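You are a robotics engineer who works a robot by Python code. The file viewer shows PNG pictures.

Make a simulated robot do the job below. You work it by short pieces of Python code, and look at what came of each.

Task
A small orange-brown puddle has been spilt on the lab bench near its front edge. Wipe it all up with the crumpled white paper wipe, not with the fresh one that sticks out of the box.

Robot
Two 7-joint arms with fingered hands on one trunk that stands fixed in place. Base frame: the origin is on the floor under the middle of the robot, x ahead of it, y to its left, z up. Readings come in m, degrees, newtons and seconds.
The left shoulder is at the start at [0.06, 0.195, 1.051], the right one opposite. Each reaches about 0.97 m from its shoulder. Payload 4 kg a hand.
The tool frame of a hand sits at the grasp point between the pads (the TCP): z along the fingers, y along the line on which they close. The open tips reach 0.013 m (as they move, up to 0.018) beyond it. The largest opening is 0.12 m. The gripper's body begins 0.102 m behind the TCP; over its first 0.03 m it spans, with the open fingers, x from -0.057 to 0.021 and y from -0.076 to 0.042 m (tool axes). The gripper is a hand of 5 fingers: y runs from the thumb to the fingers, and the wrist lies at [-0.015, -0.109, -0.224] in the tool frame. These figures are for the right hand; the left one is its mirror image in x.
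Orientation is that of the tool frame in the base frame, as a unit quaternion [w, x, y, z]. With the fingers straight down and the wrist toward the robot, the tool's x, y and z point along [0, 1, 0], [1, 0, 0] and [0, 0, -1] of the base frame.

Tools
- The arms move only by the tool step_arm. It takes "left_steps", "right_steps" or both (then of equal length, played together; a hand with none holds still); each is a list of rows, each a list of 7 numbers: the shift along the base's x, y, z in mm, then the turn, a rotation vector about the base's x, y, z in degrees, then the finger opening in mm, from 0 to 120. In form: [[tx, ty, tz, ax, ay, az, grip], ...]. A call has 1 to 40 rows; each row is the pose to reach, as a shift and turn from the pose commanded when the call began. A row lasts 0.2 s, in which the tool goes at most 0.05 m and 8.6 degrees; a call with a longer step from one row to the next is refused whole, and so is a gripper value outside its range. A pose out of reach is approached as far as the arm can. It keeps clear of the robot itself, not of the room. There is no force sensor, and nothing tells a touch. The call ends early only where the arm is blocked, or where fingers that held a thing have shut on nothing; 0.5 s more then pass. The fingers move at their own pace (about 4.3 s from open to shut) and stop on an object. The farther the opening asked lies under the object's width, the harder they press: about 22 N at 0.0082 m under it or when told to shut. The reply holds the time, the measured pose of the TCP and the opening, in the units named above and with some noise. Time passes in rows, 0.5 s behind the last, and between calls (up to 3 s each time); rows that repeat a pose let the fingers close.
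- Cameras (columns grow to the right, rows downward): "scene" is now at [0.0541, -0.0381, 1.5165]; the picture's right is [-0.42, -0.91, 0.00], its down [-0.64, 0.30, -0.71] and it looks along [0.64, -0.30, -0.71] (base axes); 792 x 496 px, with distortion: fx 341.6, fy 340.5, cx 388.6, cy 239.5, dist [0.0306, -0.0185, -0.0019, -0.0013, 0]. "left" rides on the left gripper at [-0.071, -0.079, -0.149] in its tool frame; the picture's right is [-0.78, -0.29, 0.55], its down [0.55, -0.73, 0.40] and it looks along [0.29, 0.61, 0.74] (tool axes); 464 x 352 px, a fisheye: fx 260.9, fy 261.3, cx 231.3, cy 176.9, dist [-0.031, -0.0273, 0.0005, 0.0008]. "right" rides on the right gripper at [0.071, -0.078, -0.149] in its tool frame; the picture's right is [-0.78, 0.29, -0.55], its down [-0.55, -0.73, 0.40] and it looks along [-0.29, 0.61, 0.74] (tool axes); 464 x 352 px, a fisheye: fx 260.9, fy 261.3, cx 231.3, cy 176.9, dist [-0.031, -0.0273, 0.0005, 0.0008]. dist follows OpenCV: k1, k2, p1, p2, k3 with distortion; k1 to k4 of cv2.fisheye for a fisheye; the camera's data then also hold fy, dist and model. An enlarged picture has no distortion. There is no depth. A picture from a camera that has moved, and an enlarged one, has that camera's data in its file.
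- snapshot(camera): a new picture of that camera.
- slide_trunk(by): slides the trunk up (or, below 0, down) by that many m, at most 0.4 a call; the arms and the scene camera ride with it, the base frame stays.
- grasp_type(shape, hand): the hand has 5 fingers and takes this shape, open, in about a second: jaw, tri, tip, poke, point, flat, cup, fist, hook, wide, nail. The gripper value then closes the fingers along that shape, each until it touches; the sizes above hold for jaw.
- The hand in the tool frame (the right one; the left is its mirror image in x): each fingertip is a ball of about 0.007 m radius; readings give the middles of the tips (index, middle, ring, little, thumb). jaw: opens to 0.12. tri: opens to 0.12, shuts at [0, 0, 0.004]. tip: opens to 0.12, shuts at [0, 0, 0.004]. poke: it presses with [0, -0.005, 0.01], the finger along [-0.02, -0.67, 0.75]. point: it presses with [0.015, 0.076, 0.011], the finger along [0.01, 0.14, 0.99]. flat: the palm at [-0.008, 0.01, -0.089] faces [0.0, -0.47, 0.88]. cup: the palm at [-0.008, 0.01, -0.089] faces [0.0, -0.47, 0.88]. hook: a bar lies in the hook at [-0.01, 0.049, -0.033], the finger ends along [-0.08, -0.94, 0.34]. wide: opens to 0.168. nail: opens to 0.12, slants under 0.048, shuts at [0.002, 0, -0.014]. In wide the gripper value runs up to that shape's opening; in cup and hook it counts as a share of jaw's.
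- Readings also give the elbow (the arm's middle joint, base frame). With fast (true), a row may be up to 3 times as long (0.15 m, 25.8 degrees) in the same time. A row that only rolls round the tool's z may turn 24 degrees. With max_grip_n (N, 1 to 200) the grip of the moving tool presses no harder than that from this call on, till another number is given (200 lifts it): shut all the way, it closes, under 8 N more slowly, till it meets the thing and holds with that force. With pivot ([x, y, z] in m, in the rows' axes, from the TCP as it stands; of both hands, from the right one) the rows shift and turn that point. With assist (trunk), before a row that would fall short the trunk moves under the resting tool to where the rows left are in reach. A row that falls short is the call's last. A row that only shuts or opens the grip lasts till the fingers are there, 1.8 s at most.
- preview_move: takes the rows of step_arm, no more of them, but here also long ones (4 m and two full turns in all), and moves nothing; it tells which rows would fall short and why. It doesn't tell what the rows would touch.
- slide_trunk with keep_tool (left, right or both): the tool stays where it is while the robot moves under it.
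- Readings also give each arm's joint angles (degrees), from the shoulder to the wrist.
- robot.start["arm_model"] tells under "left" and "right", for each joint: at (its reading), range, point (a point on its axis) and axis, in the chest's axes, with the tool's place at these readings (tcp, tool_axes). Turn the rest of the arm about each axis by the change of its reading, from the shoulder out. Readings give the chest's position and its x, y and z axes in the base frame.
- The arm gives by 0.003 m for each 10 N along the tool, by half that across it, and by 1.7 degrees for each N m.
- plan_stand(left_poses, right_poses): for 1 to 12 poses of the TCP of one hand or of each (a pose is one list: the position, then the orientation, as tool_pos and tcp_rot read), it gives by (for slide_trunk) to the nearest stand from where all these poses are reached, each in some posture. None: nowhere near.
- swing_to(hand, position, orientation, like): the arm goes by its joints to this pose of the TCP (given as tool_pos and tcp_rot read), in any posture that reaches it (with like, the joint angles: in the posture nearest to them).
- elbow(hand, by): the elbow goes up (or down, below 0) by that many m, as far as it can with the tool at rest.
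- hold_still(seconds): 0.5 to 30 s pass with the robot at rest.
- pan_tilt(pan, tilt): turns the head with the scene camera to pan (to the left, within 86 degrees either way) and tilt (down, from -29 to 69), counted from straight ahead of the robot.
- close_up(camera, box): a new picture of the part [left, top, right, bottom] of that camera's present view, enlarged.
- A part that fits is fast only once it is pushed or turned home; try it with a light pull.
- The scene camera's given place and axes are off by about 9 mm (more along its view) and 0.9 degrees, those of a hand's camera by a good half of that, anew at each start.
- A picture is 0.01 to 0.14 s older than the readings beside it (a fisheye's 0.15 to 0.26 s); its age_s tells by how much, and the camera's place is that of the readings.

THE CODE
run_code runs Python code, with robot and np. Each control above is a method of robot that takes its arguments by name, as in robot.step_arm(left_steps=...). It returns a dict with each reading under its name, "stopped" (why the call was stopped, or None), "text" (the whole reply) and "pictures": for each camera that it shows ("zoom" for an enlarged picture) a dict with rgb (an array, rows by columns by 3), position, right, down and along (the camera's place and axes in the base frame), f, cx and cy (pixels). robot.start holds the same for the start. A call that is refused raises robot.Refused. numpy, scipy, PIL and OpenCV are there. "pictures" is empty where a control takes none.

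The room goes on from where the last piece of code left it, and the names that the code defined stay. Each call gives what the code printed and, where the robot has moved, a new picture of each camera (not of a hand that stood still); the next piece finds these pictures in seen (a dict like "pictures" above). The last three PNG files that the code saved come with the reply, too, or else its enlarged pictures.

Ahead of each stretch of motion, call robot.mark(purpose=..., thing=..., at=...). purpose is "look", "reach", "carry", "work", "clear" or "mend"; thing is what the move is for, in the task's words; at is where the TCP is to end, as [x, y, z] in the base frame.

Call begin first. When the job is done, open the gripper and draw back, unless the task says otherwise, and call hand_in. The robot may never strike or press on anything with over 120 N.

Request:
begin()

```text
The code runs in /workdir/runs/start0.
t: 0.0
left_tool_pos: [0.5829, 0.258, 1.1372]
left_tcp_rot: [-0.001, 0.707, 0.707, -0.001]
left_grip_width: 0.1195
left_shape: jaw
left_fingertips: [[-0.0056, 0.0675, 0.0045], [0.0108, 0.0668, 0.0045], [0.0283, 0.0685, -0.0004], [0.0434, 0.0685, -0.0184], [-0.0004, -0.0661, 0.0017]]
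left_joint angles: [-4.3, 2.0, 7.7, 105.2, -35.4, 43.2, 24.9]
left_elbow: [0.1095, 0.3048, 1.3853]
right_tool_pos: [0.5705, -0.2935, 1.1213]
right_tcp_rot: [-0.001, 0.707, 0.707, -0.001]
right_grip_width: 0.1198
right_shape: jaw
right_fingertips: [[0.0065, 0.0667, 0.0056], [-0.0112, 0.0667, 0.0041], [-0.0284, 0.0678, -0.0001], [-0.0426, 0.0691, -0.018], [0.0003, -0.0674, 0.0024]]
right_joint angles: [-3.9, -0.1, 3.0, 107.4, -32.2, 40.3, 19.0]
right_elbow: [0.0969, -0.3115, 1.3838]
trunk travel left (down, up): [-0.473, 0.117]
chest position: [0.0015, 0.0002, 1.0508]
chest axes: [[1.0, -0.0002, -0.0014], [0.0002, 1.0, 0.0001], [0.0014, -0.0001, 1.0]]
head pan, tilt: [-24.9, 44.9]
at 0 s; pictures: scene, right, left
```

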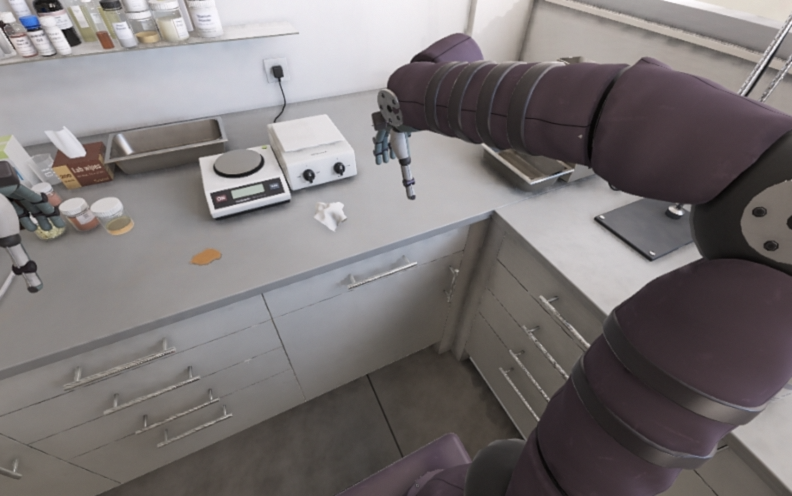

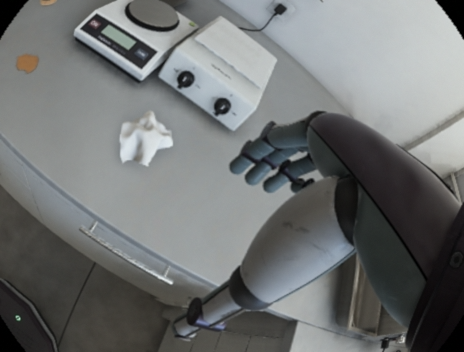

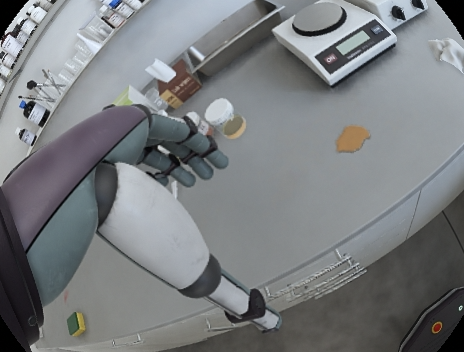

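```python
import numpy as np, cv2
from PIL import Image
S=robot.start
print(S.keys())
for k,p in S['pictures'].items():
    print(k,{a:b for a,b in p.items() if a!='rgb'})
print(S['arm_model'])
z1=robot.close_up(camera='scene',box=[290,180,370,250])
z2=robot.close_up(camera='right',box=[100,95,190,180])
z3=robot.close_up(camera='scene',box=[170,225,245,285])
for z in (z1,z2,z3):
    print({a:(b if a!='rgb' else b.shape) for a,b in z['pictures']['zoom'].items()})
```

```text
dict_keys(['stopped', 'text', 't', 'left_tool_pos', 'left_tcp_rot', 'left_grip_width', 'left_shape', 'left_fingertips', 'left_joint angles', 'left_elbow', 'right_tool_pos', 'right_tcp_rot', 'right_grip_width', 'right_shape', 'right_fingertips', 'right_joint angles', 'right_elbow', 'trunk travel left (down, up)', 'chest position', 'chest axes', 'head pan, tilt', 'pictures', 'arm_model'])
scene {'position': array([ 0.0541, -0.0381,  1.5165]), 'right': array([-4.209e-01, -9.071e-01,  5.000e-04]), 'down': array([-0.6415,  0.2972, -0.7072]), 'along': array([ 0.6414, -0.298 , -0.707 ]), 'f': 341.6, 'cx': 388.6, 'cy': 239.5, 'fy': 340.5, 'dist': array([ 0.0306, -0.0185, -0.0019, -0.0013,  0.    ]), 'model': 'radial', 'age_s': 0.04}
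right {'position': array([ 0.491 , -0.2242,  1.269 ]), 'right': array([ 0.2907, -0.7853,  0.5466]), 'down': array([-0.7353, -0.5489, -0.3976]), 'along': array([ 0.6123, -0.2863, -0.737 ]), 'f': 260.9, 'cx': 231.3, 'cy': 176.9, 'fy': 261.3, 'dist': array([-0.031 , -0.0273,  0.0005,  0.0008]), 'model': 'fisheye', 'age_s': 0.216}
left {'position': array([0.5047, 0.1875, 1.2868]), 'right': array([-0.2911, -0.7842, -0.548 ]), 'down': array([-0.7351,  0.55  , -0.3965]), 'along': array([ 0.6124,  0.2873, -0.7366]), 'f': 260.9, 'cx': 231.3, 'cy': 176.9, 'fy': 261.3, 'dist': array([-0.031 , -0.0273,  0.0005,  0.0008]), 'model': 'fisheye', 'age_s': 0.211}
{'left': {'at': [-4.27, 1.98, 7.7, 105.16, -35.35, 43.19, 24.9], 'range': [[-129.0, 129.0], [-84.0, 118.0], [-147.0, 147.0], [2.0, 147.0], [-164.0, 164.0], [-115.0, 115.0], [-172.0, 172.0]], 'point': [[0.0587, 0.1377, -0.1558], [0.0585, 0.1947, 0.0004], [0.062, 0.2307, 0.0997], [0.1071, 0.3068, 0.3329], [0.2237, 0.2845, 0.3441], [0.4704, 0.274, 0.3108], [0.5126, 0.2739, 0.255]], 'axis': [[-0.0013, 0.343, 0.9394], [0.075, 0.9367, -0.3419], [-0.0332, -0.3403, -0.9397], [0.2079, 0.9173, -0.3396], [-0.9349, 0.2885, 0.2069], [0.3361, 0.907, 0.2539], [-0.6033, 0.0002, 0.7976]], 'slides': [False, False, False, False, False, False, False], 'tcp': [0.5794, 0.2589, 0.0873], 'tool_axes': [[0.0003, 1.0, -0.0001], [1.0, -0.0003, 0.0018], [0.0018, -0.0001, -1.0]]}, 'right': {'at': [-3.91, -0.06, 3.0, 107.44, -32.17, 40.27, 18.98], 'range': [[-129.0, 129.0], [-84.0, 118.0], [-147.0, 147.0], [2.0, 147.0], [-164.0, 164.0], [-115.0, 115.0], [-172.0, 172.0]], 'point': [[0.0587, -0.1376, -0.1557], [0.0585, -0.1946, 0.0004], [0.0583, -0.2308, 0.0997], [0.0951, -0.3111, 0.333], [0.2135, -0.2984, 0.3401], [0.4583, -0.3092, 0.2951], [0.5005, -0.3092, 0.2393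]], 'axis': [[0.0013, 0.3428, -0.9394], [-0.0686, 0.9372, 0.3419], [-0.0024, -0.3429, 0.9394], [-0.1207, 0.9326, 0.3401], [0.9478, 0.2102, -0.2399], [-0.2594, 0.9456, -0.1962], [0.6032, -0.0001, -0.7976]], 'slides': [False, False, False, False, False, False, False], 'tcp': [0.5672, -0.2942, 0.0716], 'tool_axes': [[0.0, 1.0, -0.0001], [1.0, 0.0, 0.0017], [0.0017, -0.0001, -1.0]]}}
{'position': array([ 0.0541, -0.0381,  1.5165]), 'right': array([-4.209e-01, -9.071e-01,  5.000e-04]), 'down': array([-0.6415,  0.2972, -0.7072]), 'along': array([ 0.6414, -0.298 , -0.707 ]), 'f': 2426.9, 'cx': 810.7, 'cy': 423.2, 'age_s': 0.04, 'rgb': (498, 792, 3)}
{'position': array([ 0.491 , -0.2242,  1.269 ]), 'right': array([ 0.2907, -0.7853,  0.5466]), 'down': array([-0.7353, -0.5489, -0.3976]), 'along': array([ 0.6123, -0.2863, -0.737 ]), 'f': 1096.5, 'cx': 639.0, 'cy': 423.5, 'age_s': 0.216, 'rgb': (464, 464, 3)}
{'position': array([ 0.0541, -0.0381,  1.5165]), 'right': array([-4.209e-01, -9.071e-01,  5.000e-04]), 'down': array([-0.6415,  0.2972, -0.7072]), 'along': array([ 0.6414, -0.298 , -0.707 ]), 'f': 2844.1, 'cx': 1889.4, 'cy': 119.1, 'age_s': 0.04, 'rgb': (498, 792, 3)}
at 0 s; pictures: 002_zoom.png, 003_zoom.png, 004_zoom.png
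```

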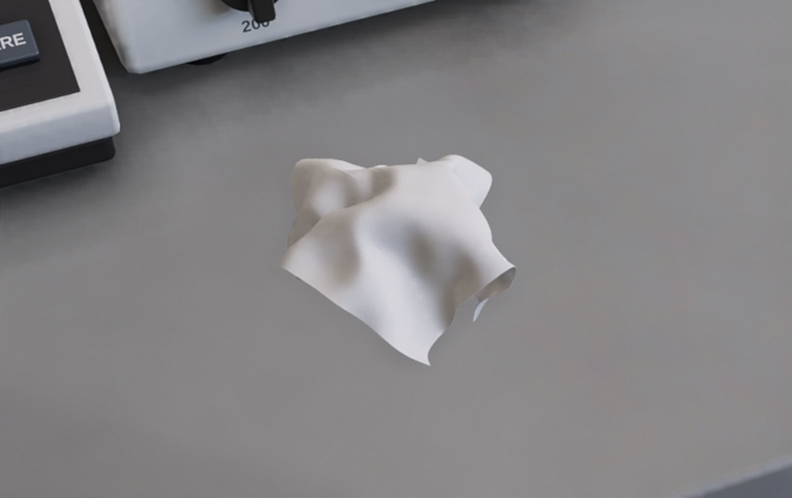

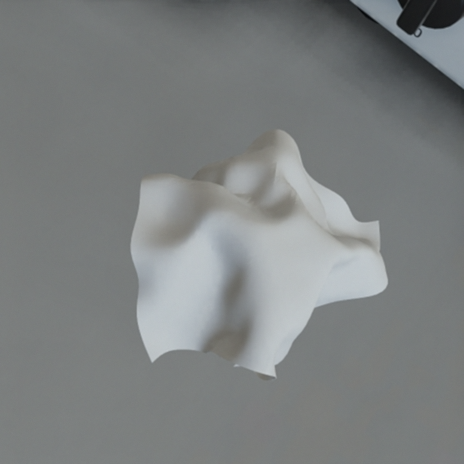

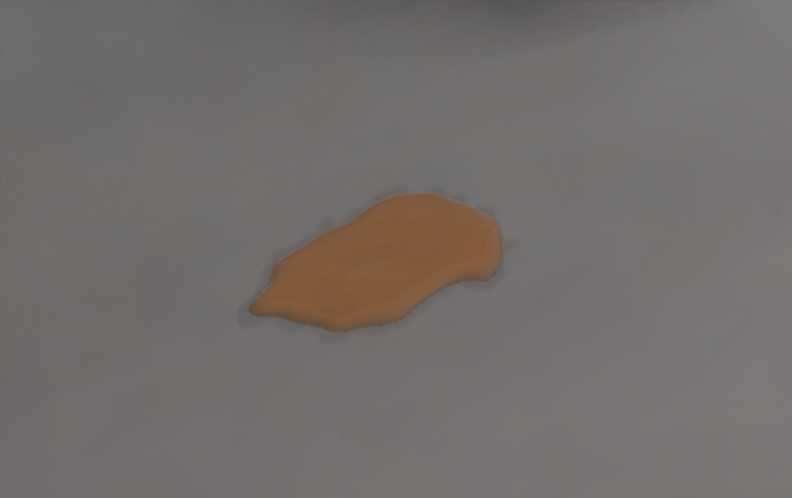

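```python
def ray(p,u,v):
    f=p['f']; fy=p.get('fy',f)
    K=np.array([[f,0,p['cx']],[0,fy,p['cy']],[0,0,1.]])
    pt=np.array([[[u,v]]],float)
    m=p.get('model')
    if m=='fisheye': x,y=cv2.fisheye.undistortPoints(pt,K,np.array(p['dist'],float))[0,0]
    elif m=='radial': x,y=cv2.undistortPoints(pt,K,np.array(p['dist'],float))[0,0]
    else: x,y=(u-p['cx'])/f,(v-p['cy'])/fy
    d=x*np.array(p['right'])+y*np.array(p['down'])+np.array(p['along'])
    return np.array(p['position'],float),d/np.linalg.norm(d)
def proj(p,P):
    P=np.atleast_2d(np.array(P,float))-p['position']
    c=np.stack([P@p['right'],P@p['down'],P@p['along']],1)
    f=p['f']; fy=p.get('fy',f)
    K=np.array([[f,0,p['cx']],[0,fy,p['cy']],[0,0,1.]])
    m=p.get('model')
    if m=='fisheye': return cv2.fisheye.projectPoints(c[None],np.zeros(3),np.zeros(3),K,np.array(p['dist'],float))[0][0]
    if m=='radial': return cv2.projectPoints(c,np.zeros(3),np.zeros(3),K,np.array(p['dist'],float))[0][:,0]
    return np.stack([f*c[:,0]/c[:,2]+p['cx'],fy*c[:,1]/c[:,2]+p['cy']],1)
def tri(rs):
    A=np.zeros((3,3));b=np.zeros(3)
    for o,d in rs:
        M=np.eye(3)-np.outer(d,d);A+=M;b+=M@o
    P=np.linalg.solve(A,b)
    return P,[float(np.linalg.norm(np.cross(P-o,d))) for o,d in rs]
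def onz(p,u,v,z):
    o,d=ray(p,u,v);return o+d*(z-o[2])/d[2]
def zoom(c,box): return robot.close_up(camera=c,box=box)['pictures']['zoom']
np.set_printoptions(precision=4,suppress=True)
Zw_s=z1['pictures']['zoom'];Zw_r=z2['pictures']['zoom'];Zp_s=z3['pictures']['zoom']
Zp_l=zoom('left',[315,100,390,175]); Zp_r=zoom('right',[0,35,60,95]); Zw_l=zoom('left',[405,20,464,85])
def omask(p):
    a=p['rgb'].astype(int)
    m=((a[...,0]-a[...,2])>35)&(a[...,0]>a[...,1]+12)
    n,l,st,c=cv2.connectedComponentsWithStats(m.astype(np.uint8))
    i=1+np.argmax(st[1:,4]);return l==i,c[i]
rs=[]
for p in (Zp_s,Zp_l,Zp_r):
    m,c=omask(p);print(c,m.sum());rs.append(ray(p,*c))
print(tri(rs),tri(rs[:2]),tri(rs[1:]),tri([rs[0],rs[2]]))
```

```text
[382.8171 262.5661] 21121
[200.4262 255.4805] 16750
[247.535  389.9105] 1688
(array([0.7346, 0.1134, 0.9083]), [0.009967578754759716, 0.006450358013943222, 0.0049290627155212235]) (array([0.7191, 0.1154, 0.9285]), [0.005698320159029031, 0.0056983201590289885]) (array([0.7345, 0.1072, 0.9086]), [0.0016968943854266817, 0.0016968943854264713]) (array([0.7475, 0.1255, 0.8925]), [0.003981026601292959, 0.00398102660129309])
at 0 s; pictures: 005_zoom.png, 006_zoom.png, 007_zoom.png
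```

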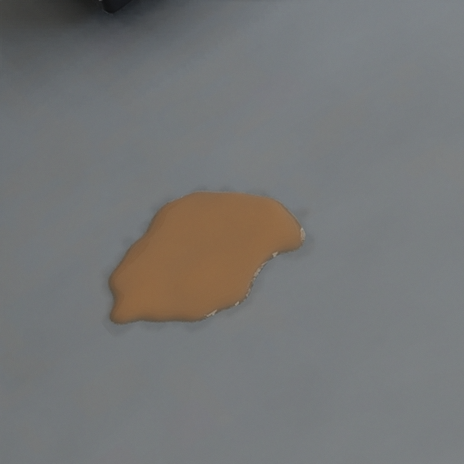

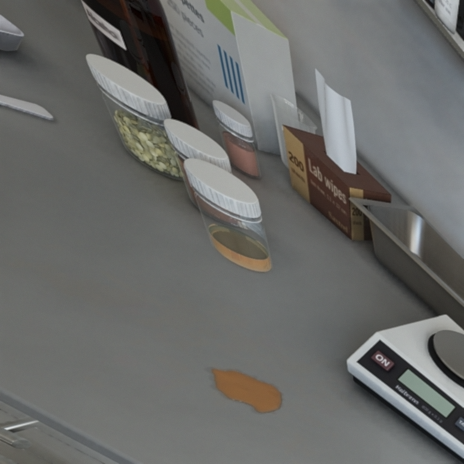

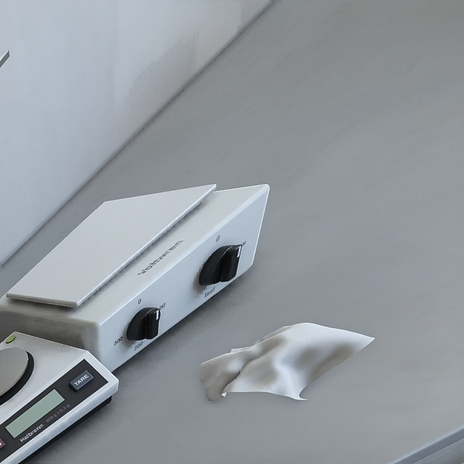

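```python
B_s=zoom('scene',[190,135,370,235]); B_l=zoom('left',[290,0,440,110]); B_r=zoom('right',[65,0,200,120])
for n,p in (('a',B_s),('b',B_l),('c',B_r)):
    im=Image.fromarray(p['rgb']); im=im.resize((im.width*2,im.height*2),Image.LANCZOS); im.save(n+'.png')
```

```text
at 0 s; pictures: a.png, b.png, c.png
```

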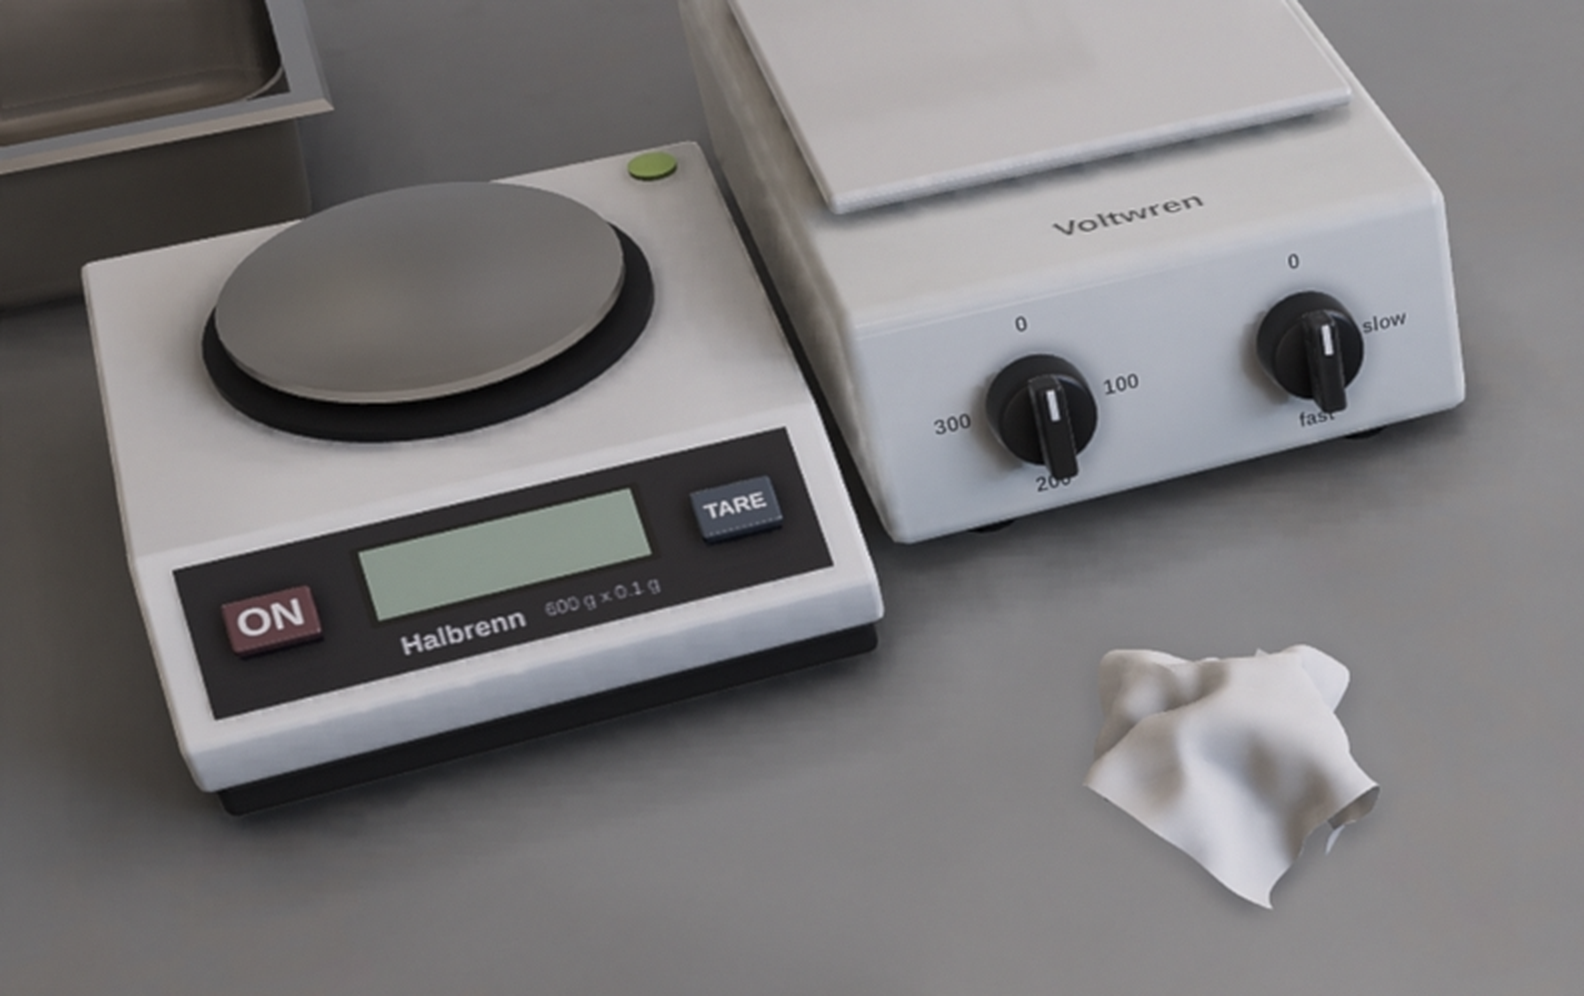

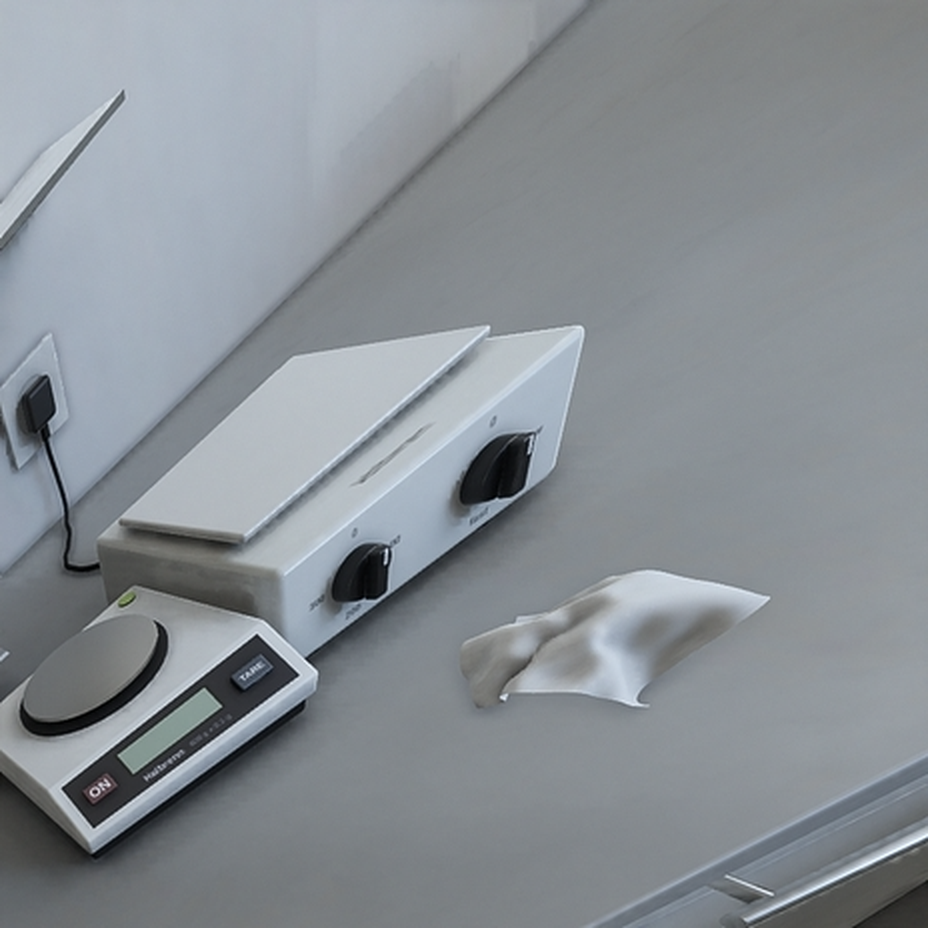

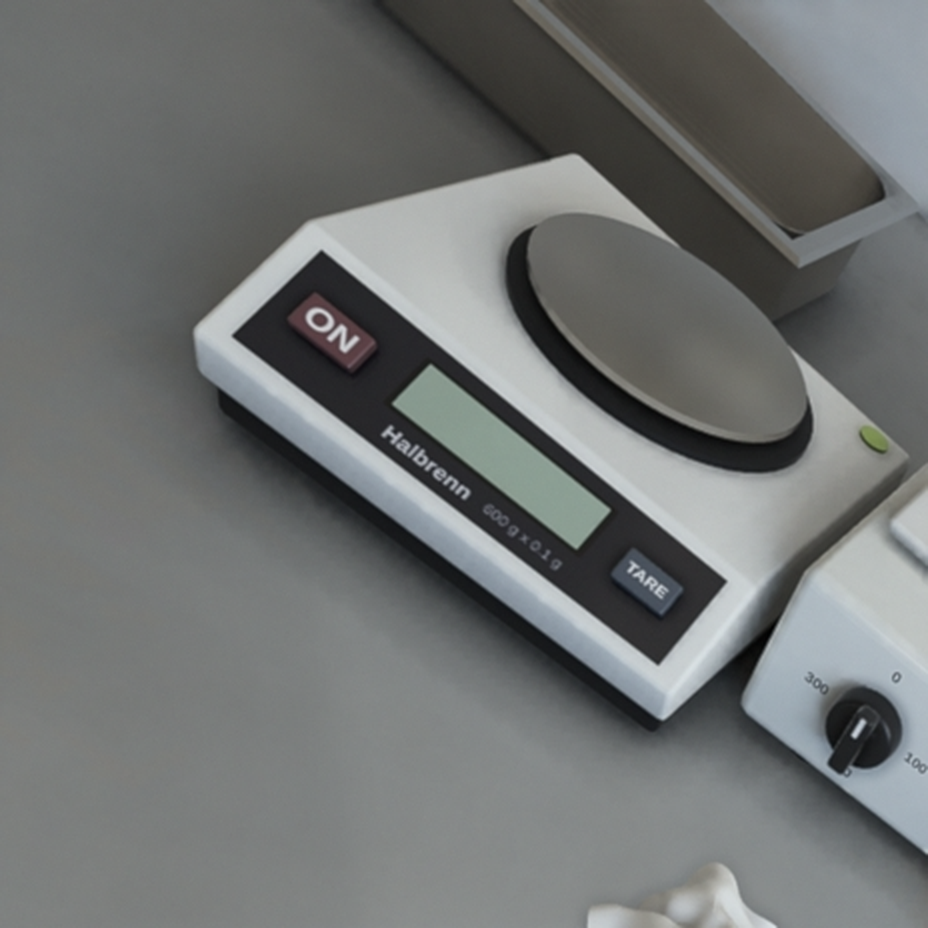

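```python
from scipy.optimize import least_squares
from scipy.spatial.transform import Rotation as R
h=lambda u,v:((u+.5)/2-.5,(v+.5)/2-.5)
obs={
'pTL':[('s',B_s,h(173,570)),('l',B_l,h(62,789)),('r',B_r,h(322,250))],
'pBL':[('s',B_s,h(214,719)),('l',B_l,h(94,828)),('r',B_r,h(232,334))],
'pTR':[('s',B_s,h(786,427)),('l',B_l,h(257,634)),('r',B_r,h(727,580))],
'pBR':[('s',B_s,h(833,565)),('l',B_l,h(300,676)),('r',B_r,h(659,665))],
'green':[('s',B_s,h(652,165)),('l',B_l,h(126,598)),('r',B_r,h(874,438))],
'zero':[('s',B_s,h(1021,324)),('l',B_l,h(354,533)),('r',B_r,h(896,677))],
'on':[('s',B_s,h(271,617)),('l',B_l,h(100,788)),('r',B_r,h(331,330))],
'pud':[('s',Zp_s,(382.8,262.6)),('l',Zp_l,(200.4,255.5)),('r',Zp_r,(247.5,389.9))],
'pudtip':[('s',Zp_s,(250,309)),('l',Zp_l,(111,321)),('r',Zp_r,(212,369))],
'wA':[('s',Zw_s,(430,365)),('l',B_l,h(649,707)),('r',Zw_r,(153,362))],
'wB':[('s',Zw_s,(515,267)),('l',B_l,h(770,597)),('r',Zw_r,(276,377))],
'wC':[('s',Zw_s,(281,266)),('l',B_l,h(502,692)),('r',Zw_r,(142,180))],
'footL':[('s',B_s,h(234,815)),('l',B_l,h(96,858)),('r',B_r,h(220,410))],
'footR':[('s',B_s,h(876,648)),('l',B_l,h(305,708)),('r',B_r,h(655,732))],
}
for k,o in obs.items(): print(k,*tri([ray(p,*uv) for c,p,uv in o]))
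cams=['s','l','r']
def corr(p,e):
    q=dict(p); A=np.stack([p['right'],p['down'],p['along']],1)
    A2=A@R.from_rotvec(e[3:]).as_matrix()
    q['position']=p['position']+A@e[:3]; q['right'],q['down'],q['along']=A2.T
    return q
def BA(obs):
    names=list(obs)
    P0=np.array([tri([ray(p,*uv) for c,p,uv in obs[k]])[0] for k in names])
    sig=np.array([[.005,.005,.008]+[np.radians(.55)]*3,[.003,.003,.0045]+[np.radians(.32)]*3,[.003,.003,.0045]+[np.radians(.32)]*3])
    def res(x):
        E=x[:18].reshape(3,6);P=x[18:].reshape(-1,3);r=[(E/sig).ravel()]
        for k,Pk in zip(names,P):
            for c,p,uv in obs[k]:
                o,d=ray(corr(p,E[cams.index(c)]),*uv); r.append(np.cross(Pk-o,d)/.0005)
        return np.concatenate(r)
    s=least_squares(res,np.r_[np.zeros(18),P0.ravel()],loss='soft_l1',f_scale=2,x_scale=.001)
    C=np.linalg.inv(s.jac.T@s.jac)
    return s.x[:18].reshape(3,6),dict(zip(names,s.x[18:].reshape(-1,3))),np.sqrt(np.diag(C))[18:].reshape(-1,3)
E,P,sd=BA(obs)
print(E[:,:3],np.degrees(E[:,3:]))
for (k,o),s in zip(obs.items(),sd): print(k,P[k],s,np.array(tri([ray(corr(p,E[cams.index(c)]),*uv) for c,p,uv in o])[1]))
```

```text
pTL [0.8917 0.0695 0.9711] [0.010229712329527954, 0.005182830216585509, 0.005875401243115999]
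pBL [0.8477 0.0698 0.9499] [0.009908649676726434, 0.005250715029298064, 0.005744752223821208]
pTR [ 0.8899 -0.1057  0.9717] [0.007268554719112059, 0.0026139835767477982, 0.0057192927978876144]
pBR [ 0.846  -0.1056  0.9496] [0.007298676742605863, 0.0026402362500209733, 0.005658387371871166]
green [ 1.0537 -0.099   0.9766] [0.009570242175236386, 0.003466111405999739, 0.0068411350662432695]
zero [ 0.8972 -0.183   0.9832] [0.006427217452152119, 0.0019674773753859437, 0.005836365364739917]
on [0.8676 0.0477 0.9644] [0.009582516728930674, 0.004737510710125027, 0.006098079068806205]
pud [0.7346 0.1134 0.9083] [0.009960652504198485, 0.00645007529207434, 0.004925613049185301]
pudtip [0.7334 0.1495 0.9061] [0.010010627388426547, 0.006590963165758165, 0.004718984384956607]
wA [ 0.6906 -0.1861  0.9095] [0.004686035495567724, 0.003150235064935707, 0.0039077219927210576]
wB [ 0.692  -0.2221  0.9423] [0.004433263243600066, 0.0028929702876831537, 0.00393446116532741]
wC [ 0.7381 -0.1484  0.9328] [0.004967738439104105, 0.004964829161144507, 0.00570331471238713]
footL [0.8482 0.0757 0.9154] [0.009994468036930965, 0.0055333165058551945, 0.005977191241109174]
footR [ 0.8466 -0.1126  0.9159] [0.007834471609472765, 0.0030627571935484092, 0.005869036006678607]
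[[-0.0058 -0.0008  0.014 ]
 [-0.0003  0.0023 -0.0031]
 [ 0.0023  0.0007  0.0011]] [[ 0.0487  0.873  -0.0625]
 [-0.1142 -0.2375  0.2093]
 [ 0.1155  0.0629 -0.1201]]
pTL [0.8949 0.0645 0.966 ] [0.0063 0.0031 0.0056] [0.0004 0.0007 0.0003]
pBL [0.8508 0.0649 0.9446] [0.0058 0.0031 0.0057] [0.0003 0.0002 0.0003]
pTR [ 0.8935 -0.1115  0.9663] [0.0063 0.0031 0.0055] [0.0002 0.0001 0.0001]
pBR [ 0.8494 -0.1113  0.944 ] [0.0058 0.0031 0.0057] [0.0003 0.0005 0.0003]
green [ 1.0589 -0.105   0.9708] [0.0085 0.0035 0.0059] [0.0002 0.0002 0.0001]
zero [ 0.9009 -0.1892  0.9778] [0.0065 0.0035 0.0055] [0.0002 0.0001 0.0003]
on [0.8707 0.0427 0.9592] [0.006  0.003  0.0056] [0.0002 0.0002 0.0004]
pud [0.7365 0.1087 0.9035] [0.0047 0.0032 0.0059] [0.0002 0.0002 0.0001]
pudtip [0.7351 0.1448 0.9015] [0.0048 0.0034 0.006 ] [0.0005 0.0004 0.0001]
wA [ 0.6923 -0.1917  0.9043] [0.0044 0.0034 0.0059] [0.0003 0.0003 0.0003]
wB [ 0.6936 -0.2277  0.9373] [0.0044 0.0036 0.0057] [0.0003 0.0003 0.0004]
wC [ 0.74   -0.154   0.9279] [0.0048 0.0032 0.0057] [0.0007 0.0024 0.0021]
footL [0.8514 0.0709 0.9096] [0.0059 0.0031 0.0061] [0.0002 0.0006 0.0004]
footR [ 0.8505 -0.1184  0.9095] [0.0059 0.0032 0.0061] [0.0007 0.0005 0.0007]
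at 0 s; pictures: none, as the robot has not moved
```

```python
Ec=dict(zip(['scene','left','right'],E))
W_s=corr(zoom('scene',[305,195,355,237]),Ec['scene']); W_r=corr(zoom('right',[115,107,177,170]),Ec['right']); W_l=corr(zoom('left',[425,35,464,75]),Ec['left'])
def save(p,n,k=2):
    im=Image.fromarray(p['rgb'] if isinstance(p,dict) else p); im.resize((im.width*k,im.height*k),Image.LANCZOS).save(n+'.png')
save(W_s,'a');save(W_r,'b');save(W_l,'c')
for p,c in ((Zp_s,'scene'),(Zp_l,'left')):
    m,_=omask(p); cs=cv2.findContours(m.astype(np.uint8),cv2.RETR_EXTERNAL,cv2.CHAIN_APPROX_NONE)[0][0][:,0]
    Q=np.array([onz(corr(p,Ec[c]),u,v,.903) for u,v in cs]); print(Q.min(0),Q.max(0))
PUD=Q
sc=corr(S['pictures']['scene'],Ec['scene'])
for uv in ((0,371),(260,287),(494,210)): print(onz(sc,*uv,.902))
```

```text
[0.7126 0.0778 0.903 ] [0.763  0.1437 0.903 ]
[0.7133 0.0785 0.903 ] [0.7633 0.1442 0.903 ]
[0.5977 0.4623 0.902 ]
[0.5949 0.013  0.902 ]
[ 0.5927 -0.6178  0.902 ]
at 0 s; pictures: a.png, b.png, c.png
```

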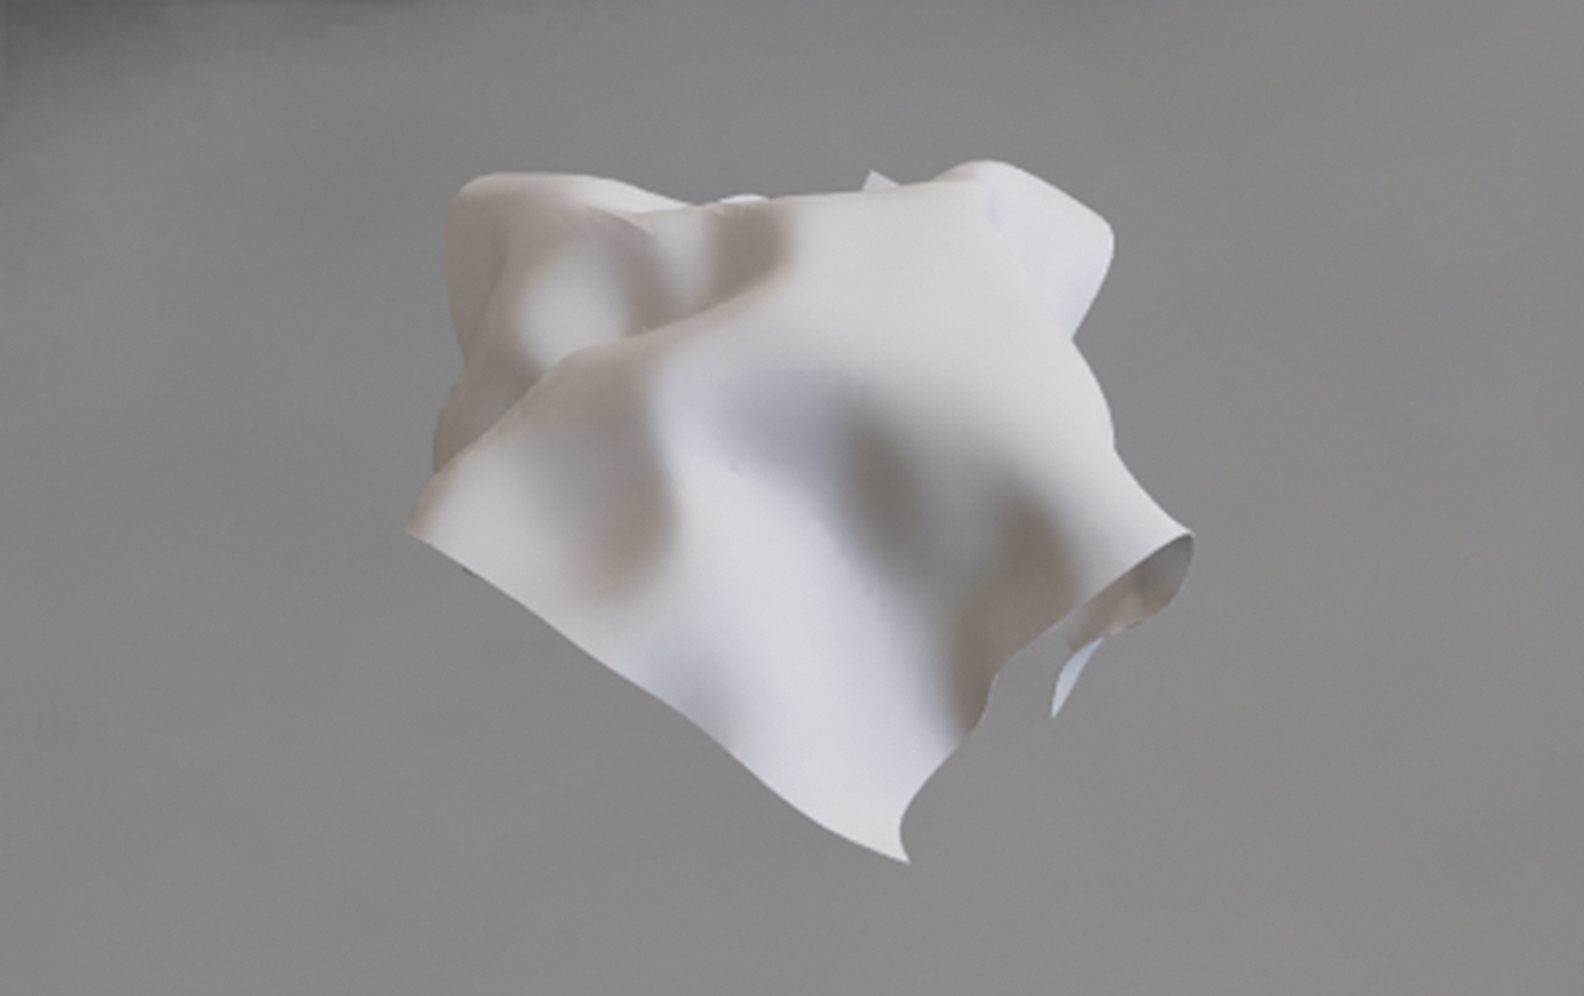

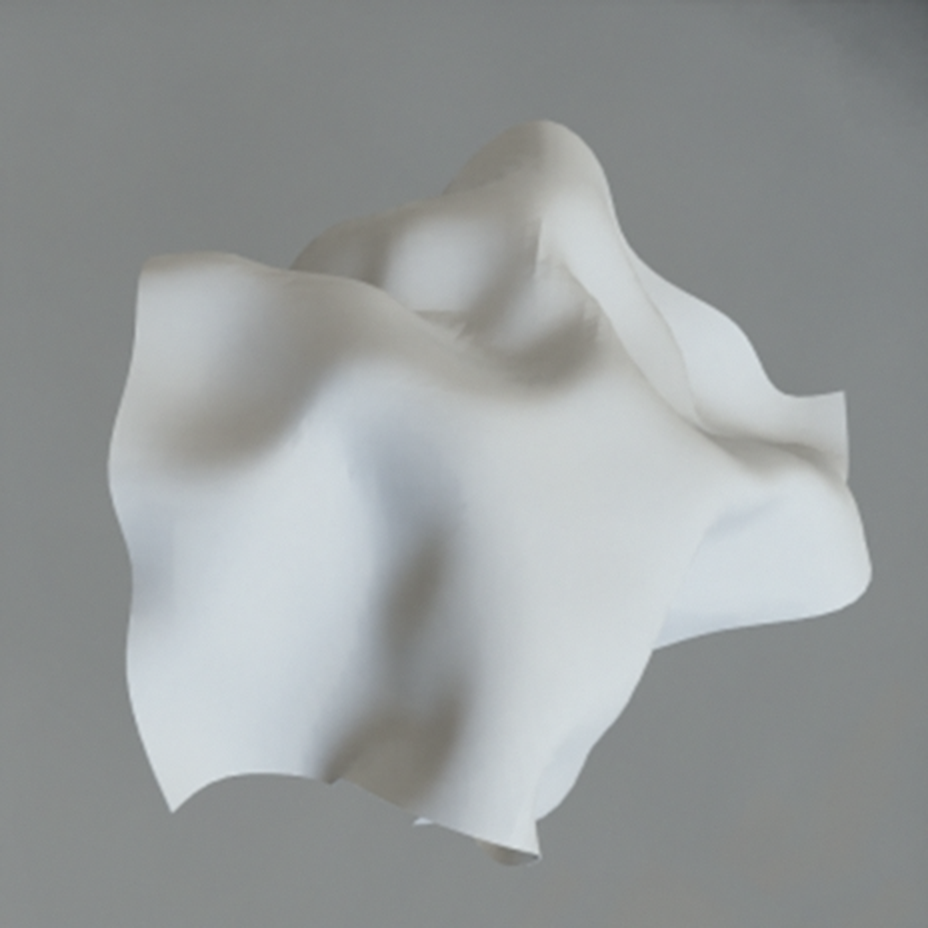

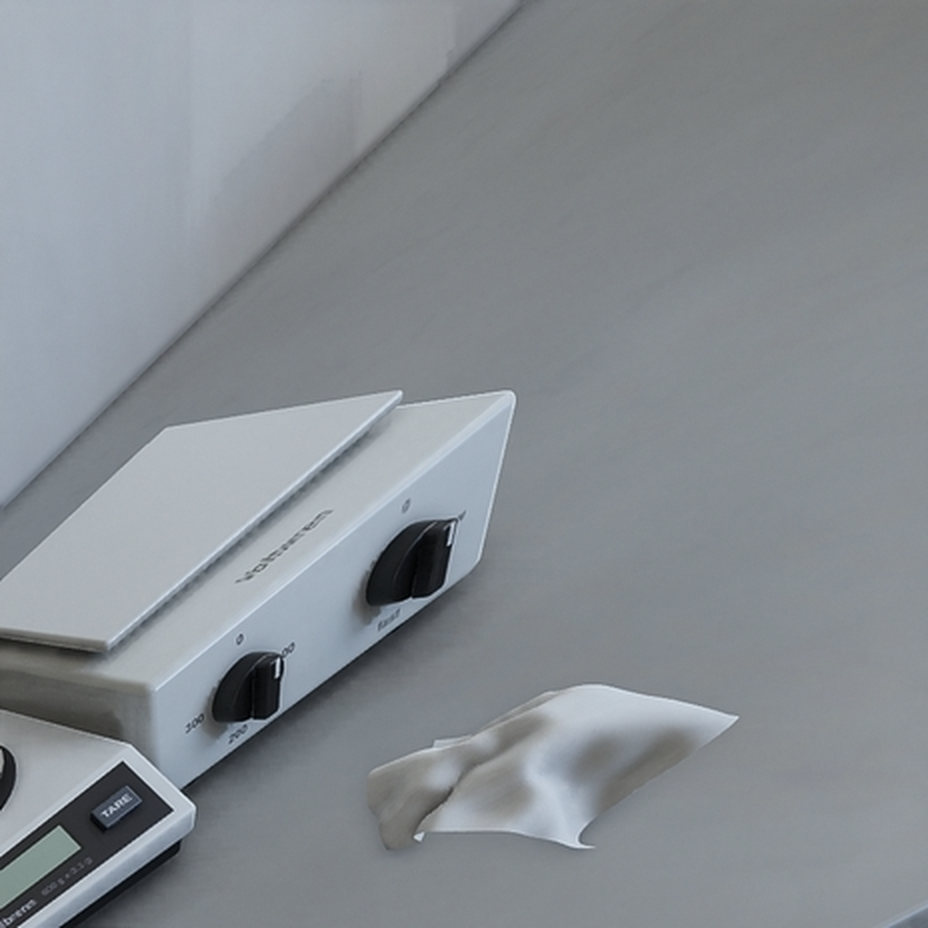

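```python
polys=[(W_s,[(405,530),(435,470),(437,415),(465,365),(445,270),(452,200),(490,174),(600,176),(690,203),(760,196),(860,190),(872,170),(905,185),(990,158),(1100,212),(1115,250),(1075,340),(1110,410),(1118,455),(1195,535),(1175,600),(1100,645),(1053,720),(995,680),(975,730),(905,815),(910,863),(820,820),(700,725),(560,635)]),
(W_r,[(140,265),(200,252),(290,266),(335,222),(445,190),(490,140),(545,119),(595,155),(635,255),(730,320),(785,393),(845,392),(848,480),(872,575),(850,605),(655,650),(590,755),(540,820),(540,858),(505,866),(415,825),(335,785),(240,775),(172,812),(128,690),(130,570),(108,465),(135,340)]),
(W_l,[(367,775),(435,740),(470,735),(545,692),(600,684),(739,716),(660,770),(585,825),(595,849),(520,835),(425,832),(420,843),(390,851),(368,810)])]
g=np.mgrid[.66:.83:.002,-.28:-.12:.002,.902:.98:.002].reshape(3,-1).T
ok=np.ones(len(g),bool)
for p,pl in polys:
    m=np.zeros(p['rgb'].shape[:2],np.uint8);cv2.fillPoly(m,[(np.array(pl)/2).astype(np.int32)],1)
    uv=np.round(proj(p,g)).astype(int); ins=(uv[:,0]>=0)&(uv[:,0]<m.shape[1])&(uv[:,1]>=0)&(uv[:,1]<m.shape[0])
    o=np.zeros(len(g),bool);o[ins]=m[uv[ins,1],uv[ins,0]]>0;ok&=o
V=g[ok];print(V.min(0),V.max(0),V.mean(0))
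ys=np.arange(-.14,-.26,-.006)
print('     ',' '.join('%4d'%(y*1000) for y in ys))
for x in np.arange(.81,.68,-.006):
    row=[]
    for y in ys:
        s=V[(abs(V[:,0]-x)<.0011)&(abs(V[:,1]-y)<.0011)]
        row.append('%4d'%((s[:,2].max()-.902)*1000) if len(s) else '   .')
    print('%.3f'%x,' '.join(row))
for n,a,b in (('farcorner',(872,170),(845,392)),('lobeR',(1110,235),(868,580)),('lobeL',(470,185),(545,125)),('crease',(990,205),(720,525)),('cr2',(650,222),(540,262))):
    print(n,tri([ray(W_s,*h(*a)),ray(W_r,*h(*b))]))
q=[0,.7071,.7071,0]
print(robot.plan_stand(right_poses=[[.74,-.195,.92]+q,[.74,.15,.92]+q,[.77,.11,.92]+q,[.74,0,1.0]+q])['text'])
p0=np.array(S['right_tool_pos'])
print(robot.preview_move(right_steps=[list((np.array(t)-p0)*1000)+[0,0,0,120] for t in ([.74,-.195,1.0],[.74,-.195,.92],[.74,-.195,.98],[.74,.06,.98],[.74,.06,.92],[.77,.16,.92])])['text'])
```

```text
[ 0.672 -0.242  0.902] [ 0.806 -0.154  0.978] [ 0.7372 -0.1961  0.931 ]
      -140 -146 -152 -158 -164 -170 -176 -182 -188 -194 -200 -206 -212 -218 -224 -230 -236 -242 -248 -254
0.810    .    .    .    .    .    .    .    .    .    .    .    .    .    .    .    .    .    .    .    .
0.804    .    .    .    .    .    .    .    .    .    2    2    2    0    .    0    .    .    .    .    .
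0.798    .    .    .    .    .    .    .   20   14    8    8    8    6    4    8    2    .    .    .    .
0.792    .    .    .    .    .    .   26   26   22   16   16   16   14   10   12    6    .    .    .    .
0.786    .    .    .    .    .    .   32   32   28   22   22   20   18   16   14   10    6    .    .    .
0.780    .    .    .    .    .    .   36   36   34   30   26   24   22   20   18   16   12    4    .    .
0.774    .    .    .    .    .   20   40   40   38   34   30   28   26   26   24   24   20   12    .    .
0.768    .    .    .    .   12   26   46   44   42   38   34   34   32   32   30   30   26   18    .    .
0.762    .    .    .    .   18   30   46   48   46   40   40   38   36   36   34   34   28   20    .    .
0.756    .    .    .   12   18   36   46   52   50   46   44   42   40   40   40   36   32    .    .    .
0.750    .    .    .   20   24   42   52   58   54   50   48   46   46   44   42   38   34    .    .    .
0.744    .    .    .   26   32   46   58   61   56   54   52   52   52   48   44   40   34    .    .    .
0.738    .    .    .   32   38   50   61   65   59   58   58   56   52   50   44   38    .    .    .    .
0.732    .    .    .   38   44   52   67   69   63   63   61   58   54   48   42   38    .    .    .    .
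0.726    .    .    .   44   52   56   71   71   69   67   63   58   52   48   42    .    .    .    .    .
0.720    .    .    .    .   58   63   75   75   73   67   61   58   52   46   42    .    .    .    .    .
0.714    .    .    .    .   63   69   75   75   73   67   61   56   52   46   40    .    .    .    .    .
0.708    .    .    .    .   69   75   75   75   71   67   61   56   50   44   40    .    .    .    .    .
0.702    .    .    .    .   75   75   75   75   71   65   61   56   50   44   38    .    .    .    .    .
0.696    .    .    .    .    .   75   75   75   71   65   59   54   48   44   38    .    .    .    .    .
0.690    .    .    .    .    .   75   75   75   69   63   59   54   48   42    .    .    .    .    .    .
0.684    .    .    .    .    .    .   75   73   69   63   58   54    .    .    .    .    .    .    .    .
farcorner (array([ 0.8021, -0.226 ,  0.9082]), [1.4855162326003927e-05, 1.48551623260205e-05])
lobeR (array([ 0.7676, -0.2429,  0.9188]), [0.0009975047457983384, 0.0009975047457984813])
lobeL (array([ 0.7898, -0.1769,  0.9313]), [7.976202051906248e-05, 7.976202051899911e-05])
crease (array([ 0.738 , -0.2227,  0.9507]), [0.0007153308773205821, 0.0007153308773207421])
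cr2 (array([ 0.7582, -0.1891,  0.9457]), [0.000526553640167025, 0.0005265536401668595])
by: 0.1
every row is in reach
right fingertips at the last pose, as now bent (base frame): [[0.836, 0.165, 0.915], [0.836, 0.148, 0.915], [0.837, 0.131, 0.92], [0.838, 0.116, 0.938], [0.702, 0.159, 0.918]]
at 0 s; pictures: scene
```

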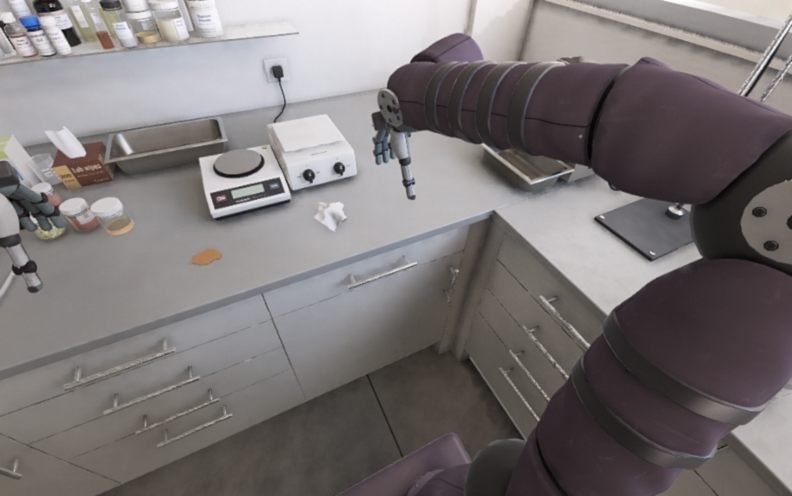

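```python
from scipy.interpolate import PchipInterpolator
cmd={'p':np.array(S['right_tool_pos'],float),'yaw':0.,'g':120.}
log=[]
def rows_abs(pts):
    return [list((np.array(t[:3])-cmd['p'])*1000)+[0,0,float(t[3]-cmd['yaw']),float(np.clip(t[4],0,120))] for t in pts]
def play(pts,**kw):
    r=robot.step_arm(right_steps=rows_abs(pts),**kw)
    t=pts[-1];cmd.update(p=np.array(t[:3],float),yaw=t[3],g=t[4]);log.append(r)
    print('stopped',r['stopped'],'t',r['t'],'cmd',cmd['p'],'pos',r['right_tool_pos'],r['right_tcp_rot'],'grip',r['right_grip_width'])
    return r
def path(wps,n):
    W=np.array([list(cmd['p'])+[cmd['yaw'],cmd['g']]]+[list(w) for w in wps],float)
    d=np.r_[0,np.cumsum(np.linalg.norm(np.diff(W[:,:3],axis=0),axis=1)+1e-6)];d/=d[-1]
    s=(1-np.cos(np.pi*np.arange(1,n+1)/n))/2
    return [list(x) for x in PchipInterpolator(d,W)(s)]
robot.mark(purpose='reach',thing='crumpled white paper wipe',at=[.745,-.198,.925])
r=play(path([[.70,-.222,1.06,0,120],[.745,-.198,.99,0,120]],10))
print(r['text'])
```

```text
stopped None t 3.2 cmd [ 0.745 -0.198  0.99 ] pos [0.7444, -0.1977, 0.9898] [-0.001, 0.707, 0.707, -0.001] grip 0.1199
t: 3.2
left_tool_pos: [0.5835, 0.2593, 1.1376]
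left_tcp_rot: [-0.001, 0.707, 0.707, -0.001]
left_grip_width: 0.1195
left_shape: jaw
left_fingertips: [[-0.0056, 0.0675, 0.0045], [0.0108, 0.0668, 0.0045], [0.0283, 0.0685, -0.0004], [0.0434, 0.0685, -0.0184], [-0.0004, -0.0661, 0.0017]]
left_joint angles: [-4.3, 1.9, 7.7, 105.1, -35.3, 43.3, 24.8]
left_elbow: [0.1095, 0.3048, 1.3853]
right_tool_pos: [0.7444, -0.1977, 0.9898]
right_tcp_rot: [-0.001, 0.707, 0.707, -0.001]
right_grip_width: 0.1199
right_shape: jaw
right_fingertips: [[0.0065, 0.0667, 0.0056], [-0.0112, 0.0667, 0.0041], [-0.0284, 0.0678, -0.0001], [-0.0426, 0.0691, -0.018], [0.0003, -0.0674, 0.0024]]
right_joint angles: [-8.9, 33.9, -0.7, 87.2, -44.7, 30.2, 35.3]
right_elbow: [0.286, -0.253, 1.3173]
right joints allow a turn about the tool's z of: [100.0, -80.0]
trunk travel left (down, up): [-0.473, 0.117]
chest position: [0.0029, 0.0007, 1.0509]
chest axes: [[1.0, 0.0, -0.002], [0.0, 1.0, -0.0002], [0.002, 0.0002, 1.0]]
head pan, tilt: [-24.9, 44.9]
at 3 s; pictures: scene, right
```

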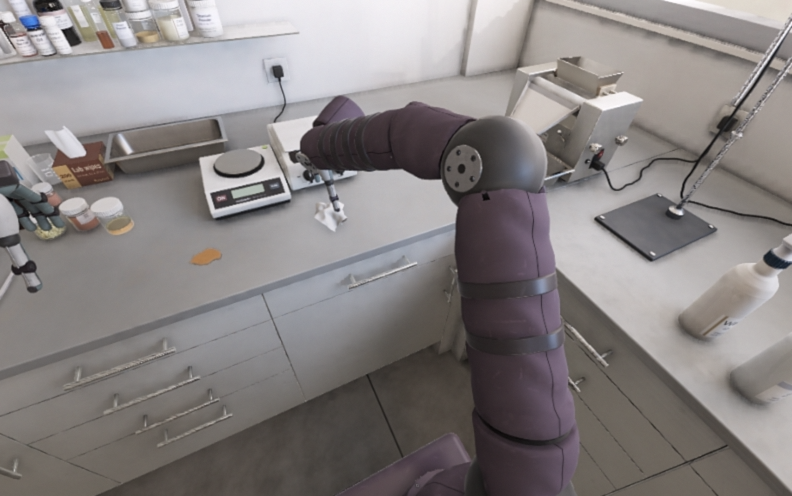

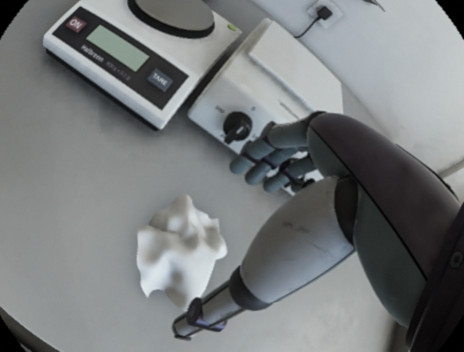

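```python
B_r2=zoom('right',[40,0,250,140]); W_r2=zoom('right',[120,185,245,320]); H_l2=zoom('left',[400,0,464,75])
save(B_r2,'a');save(W_r2,'b');save(H_l2,'c')
```

```text
at 3 s; pictures: a.png, b.png, c.png
```

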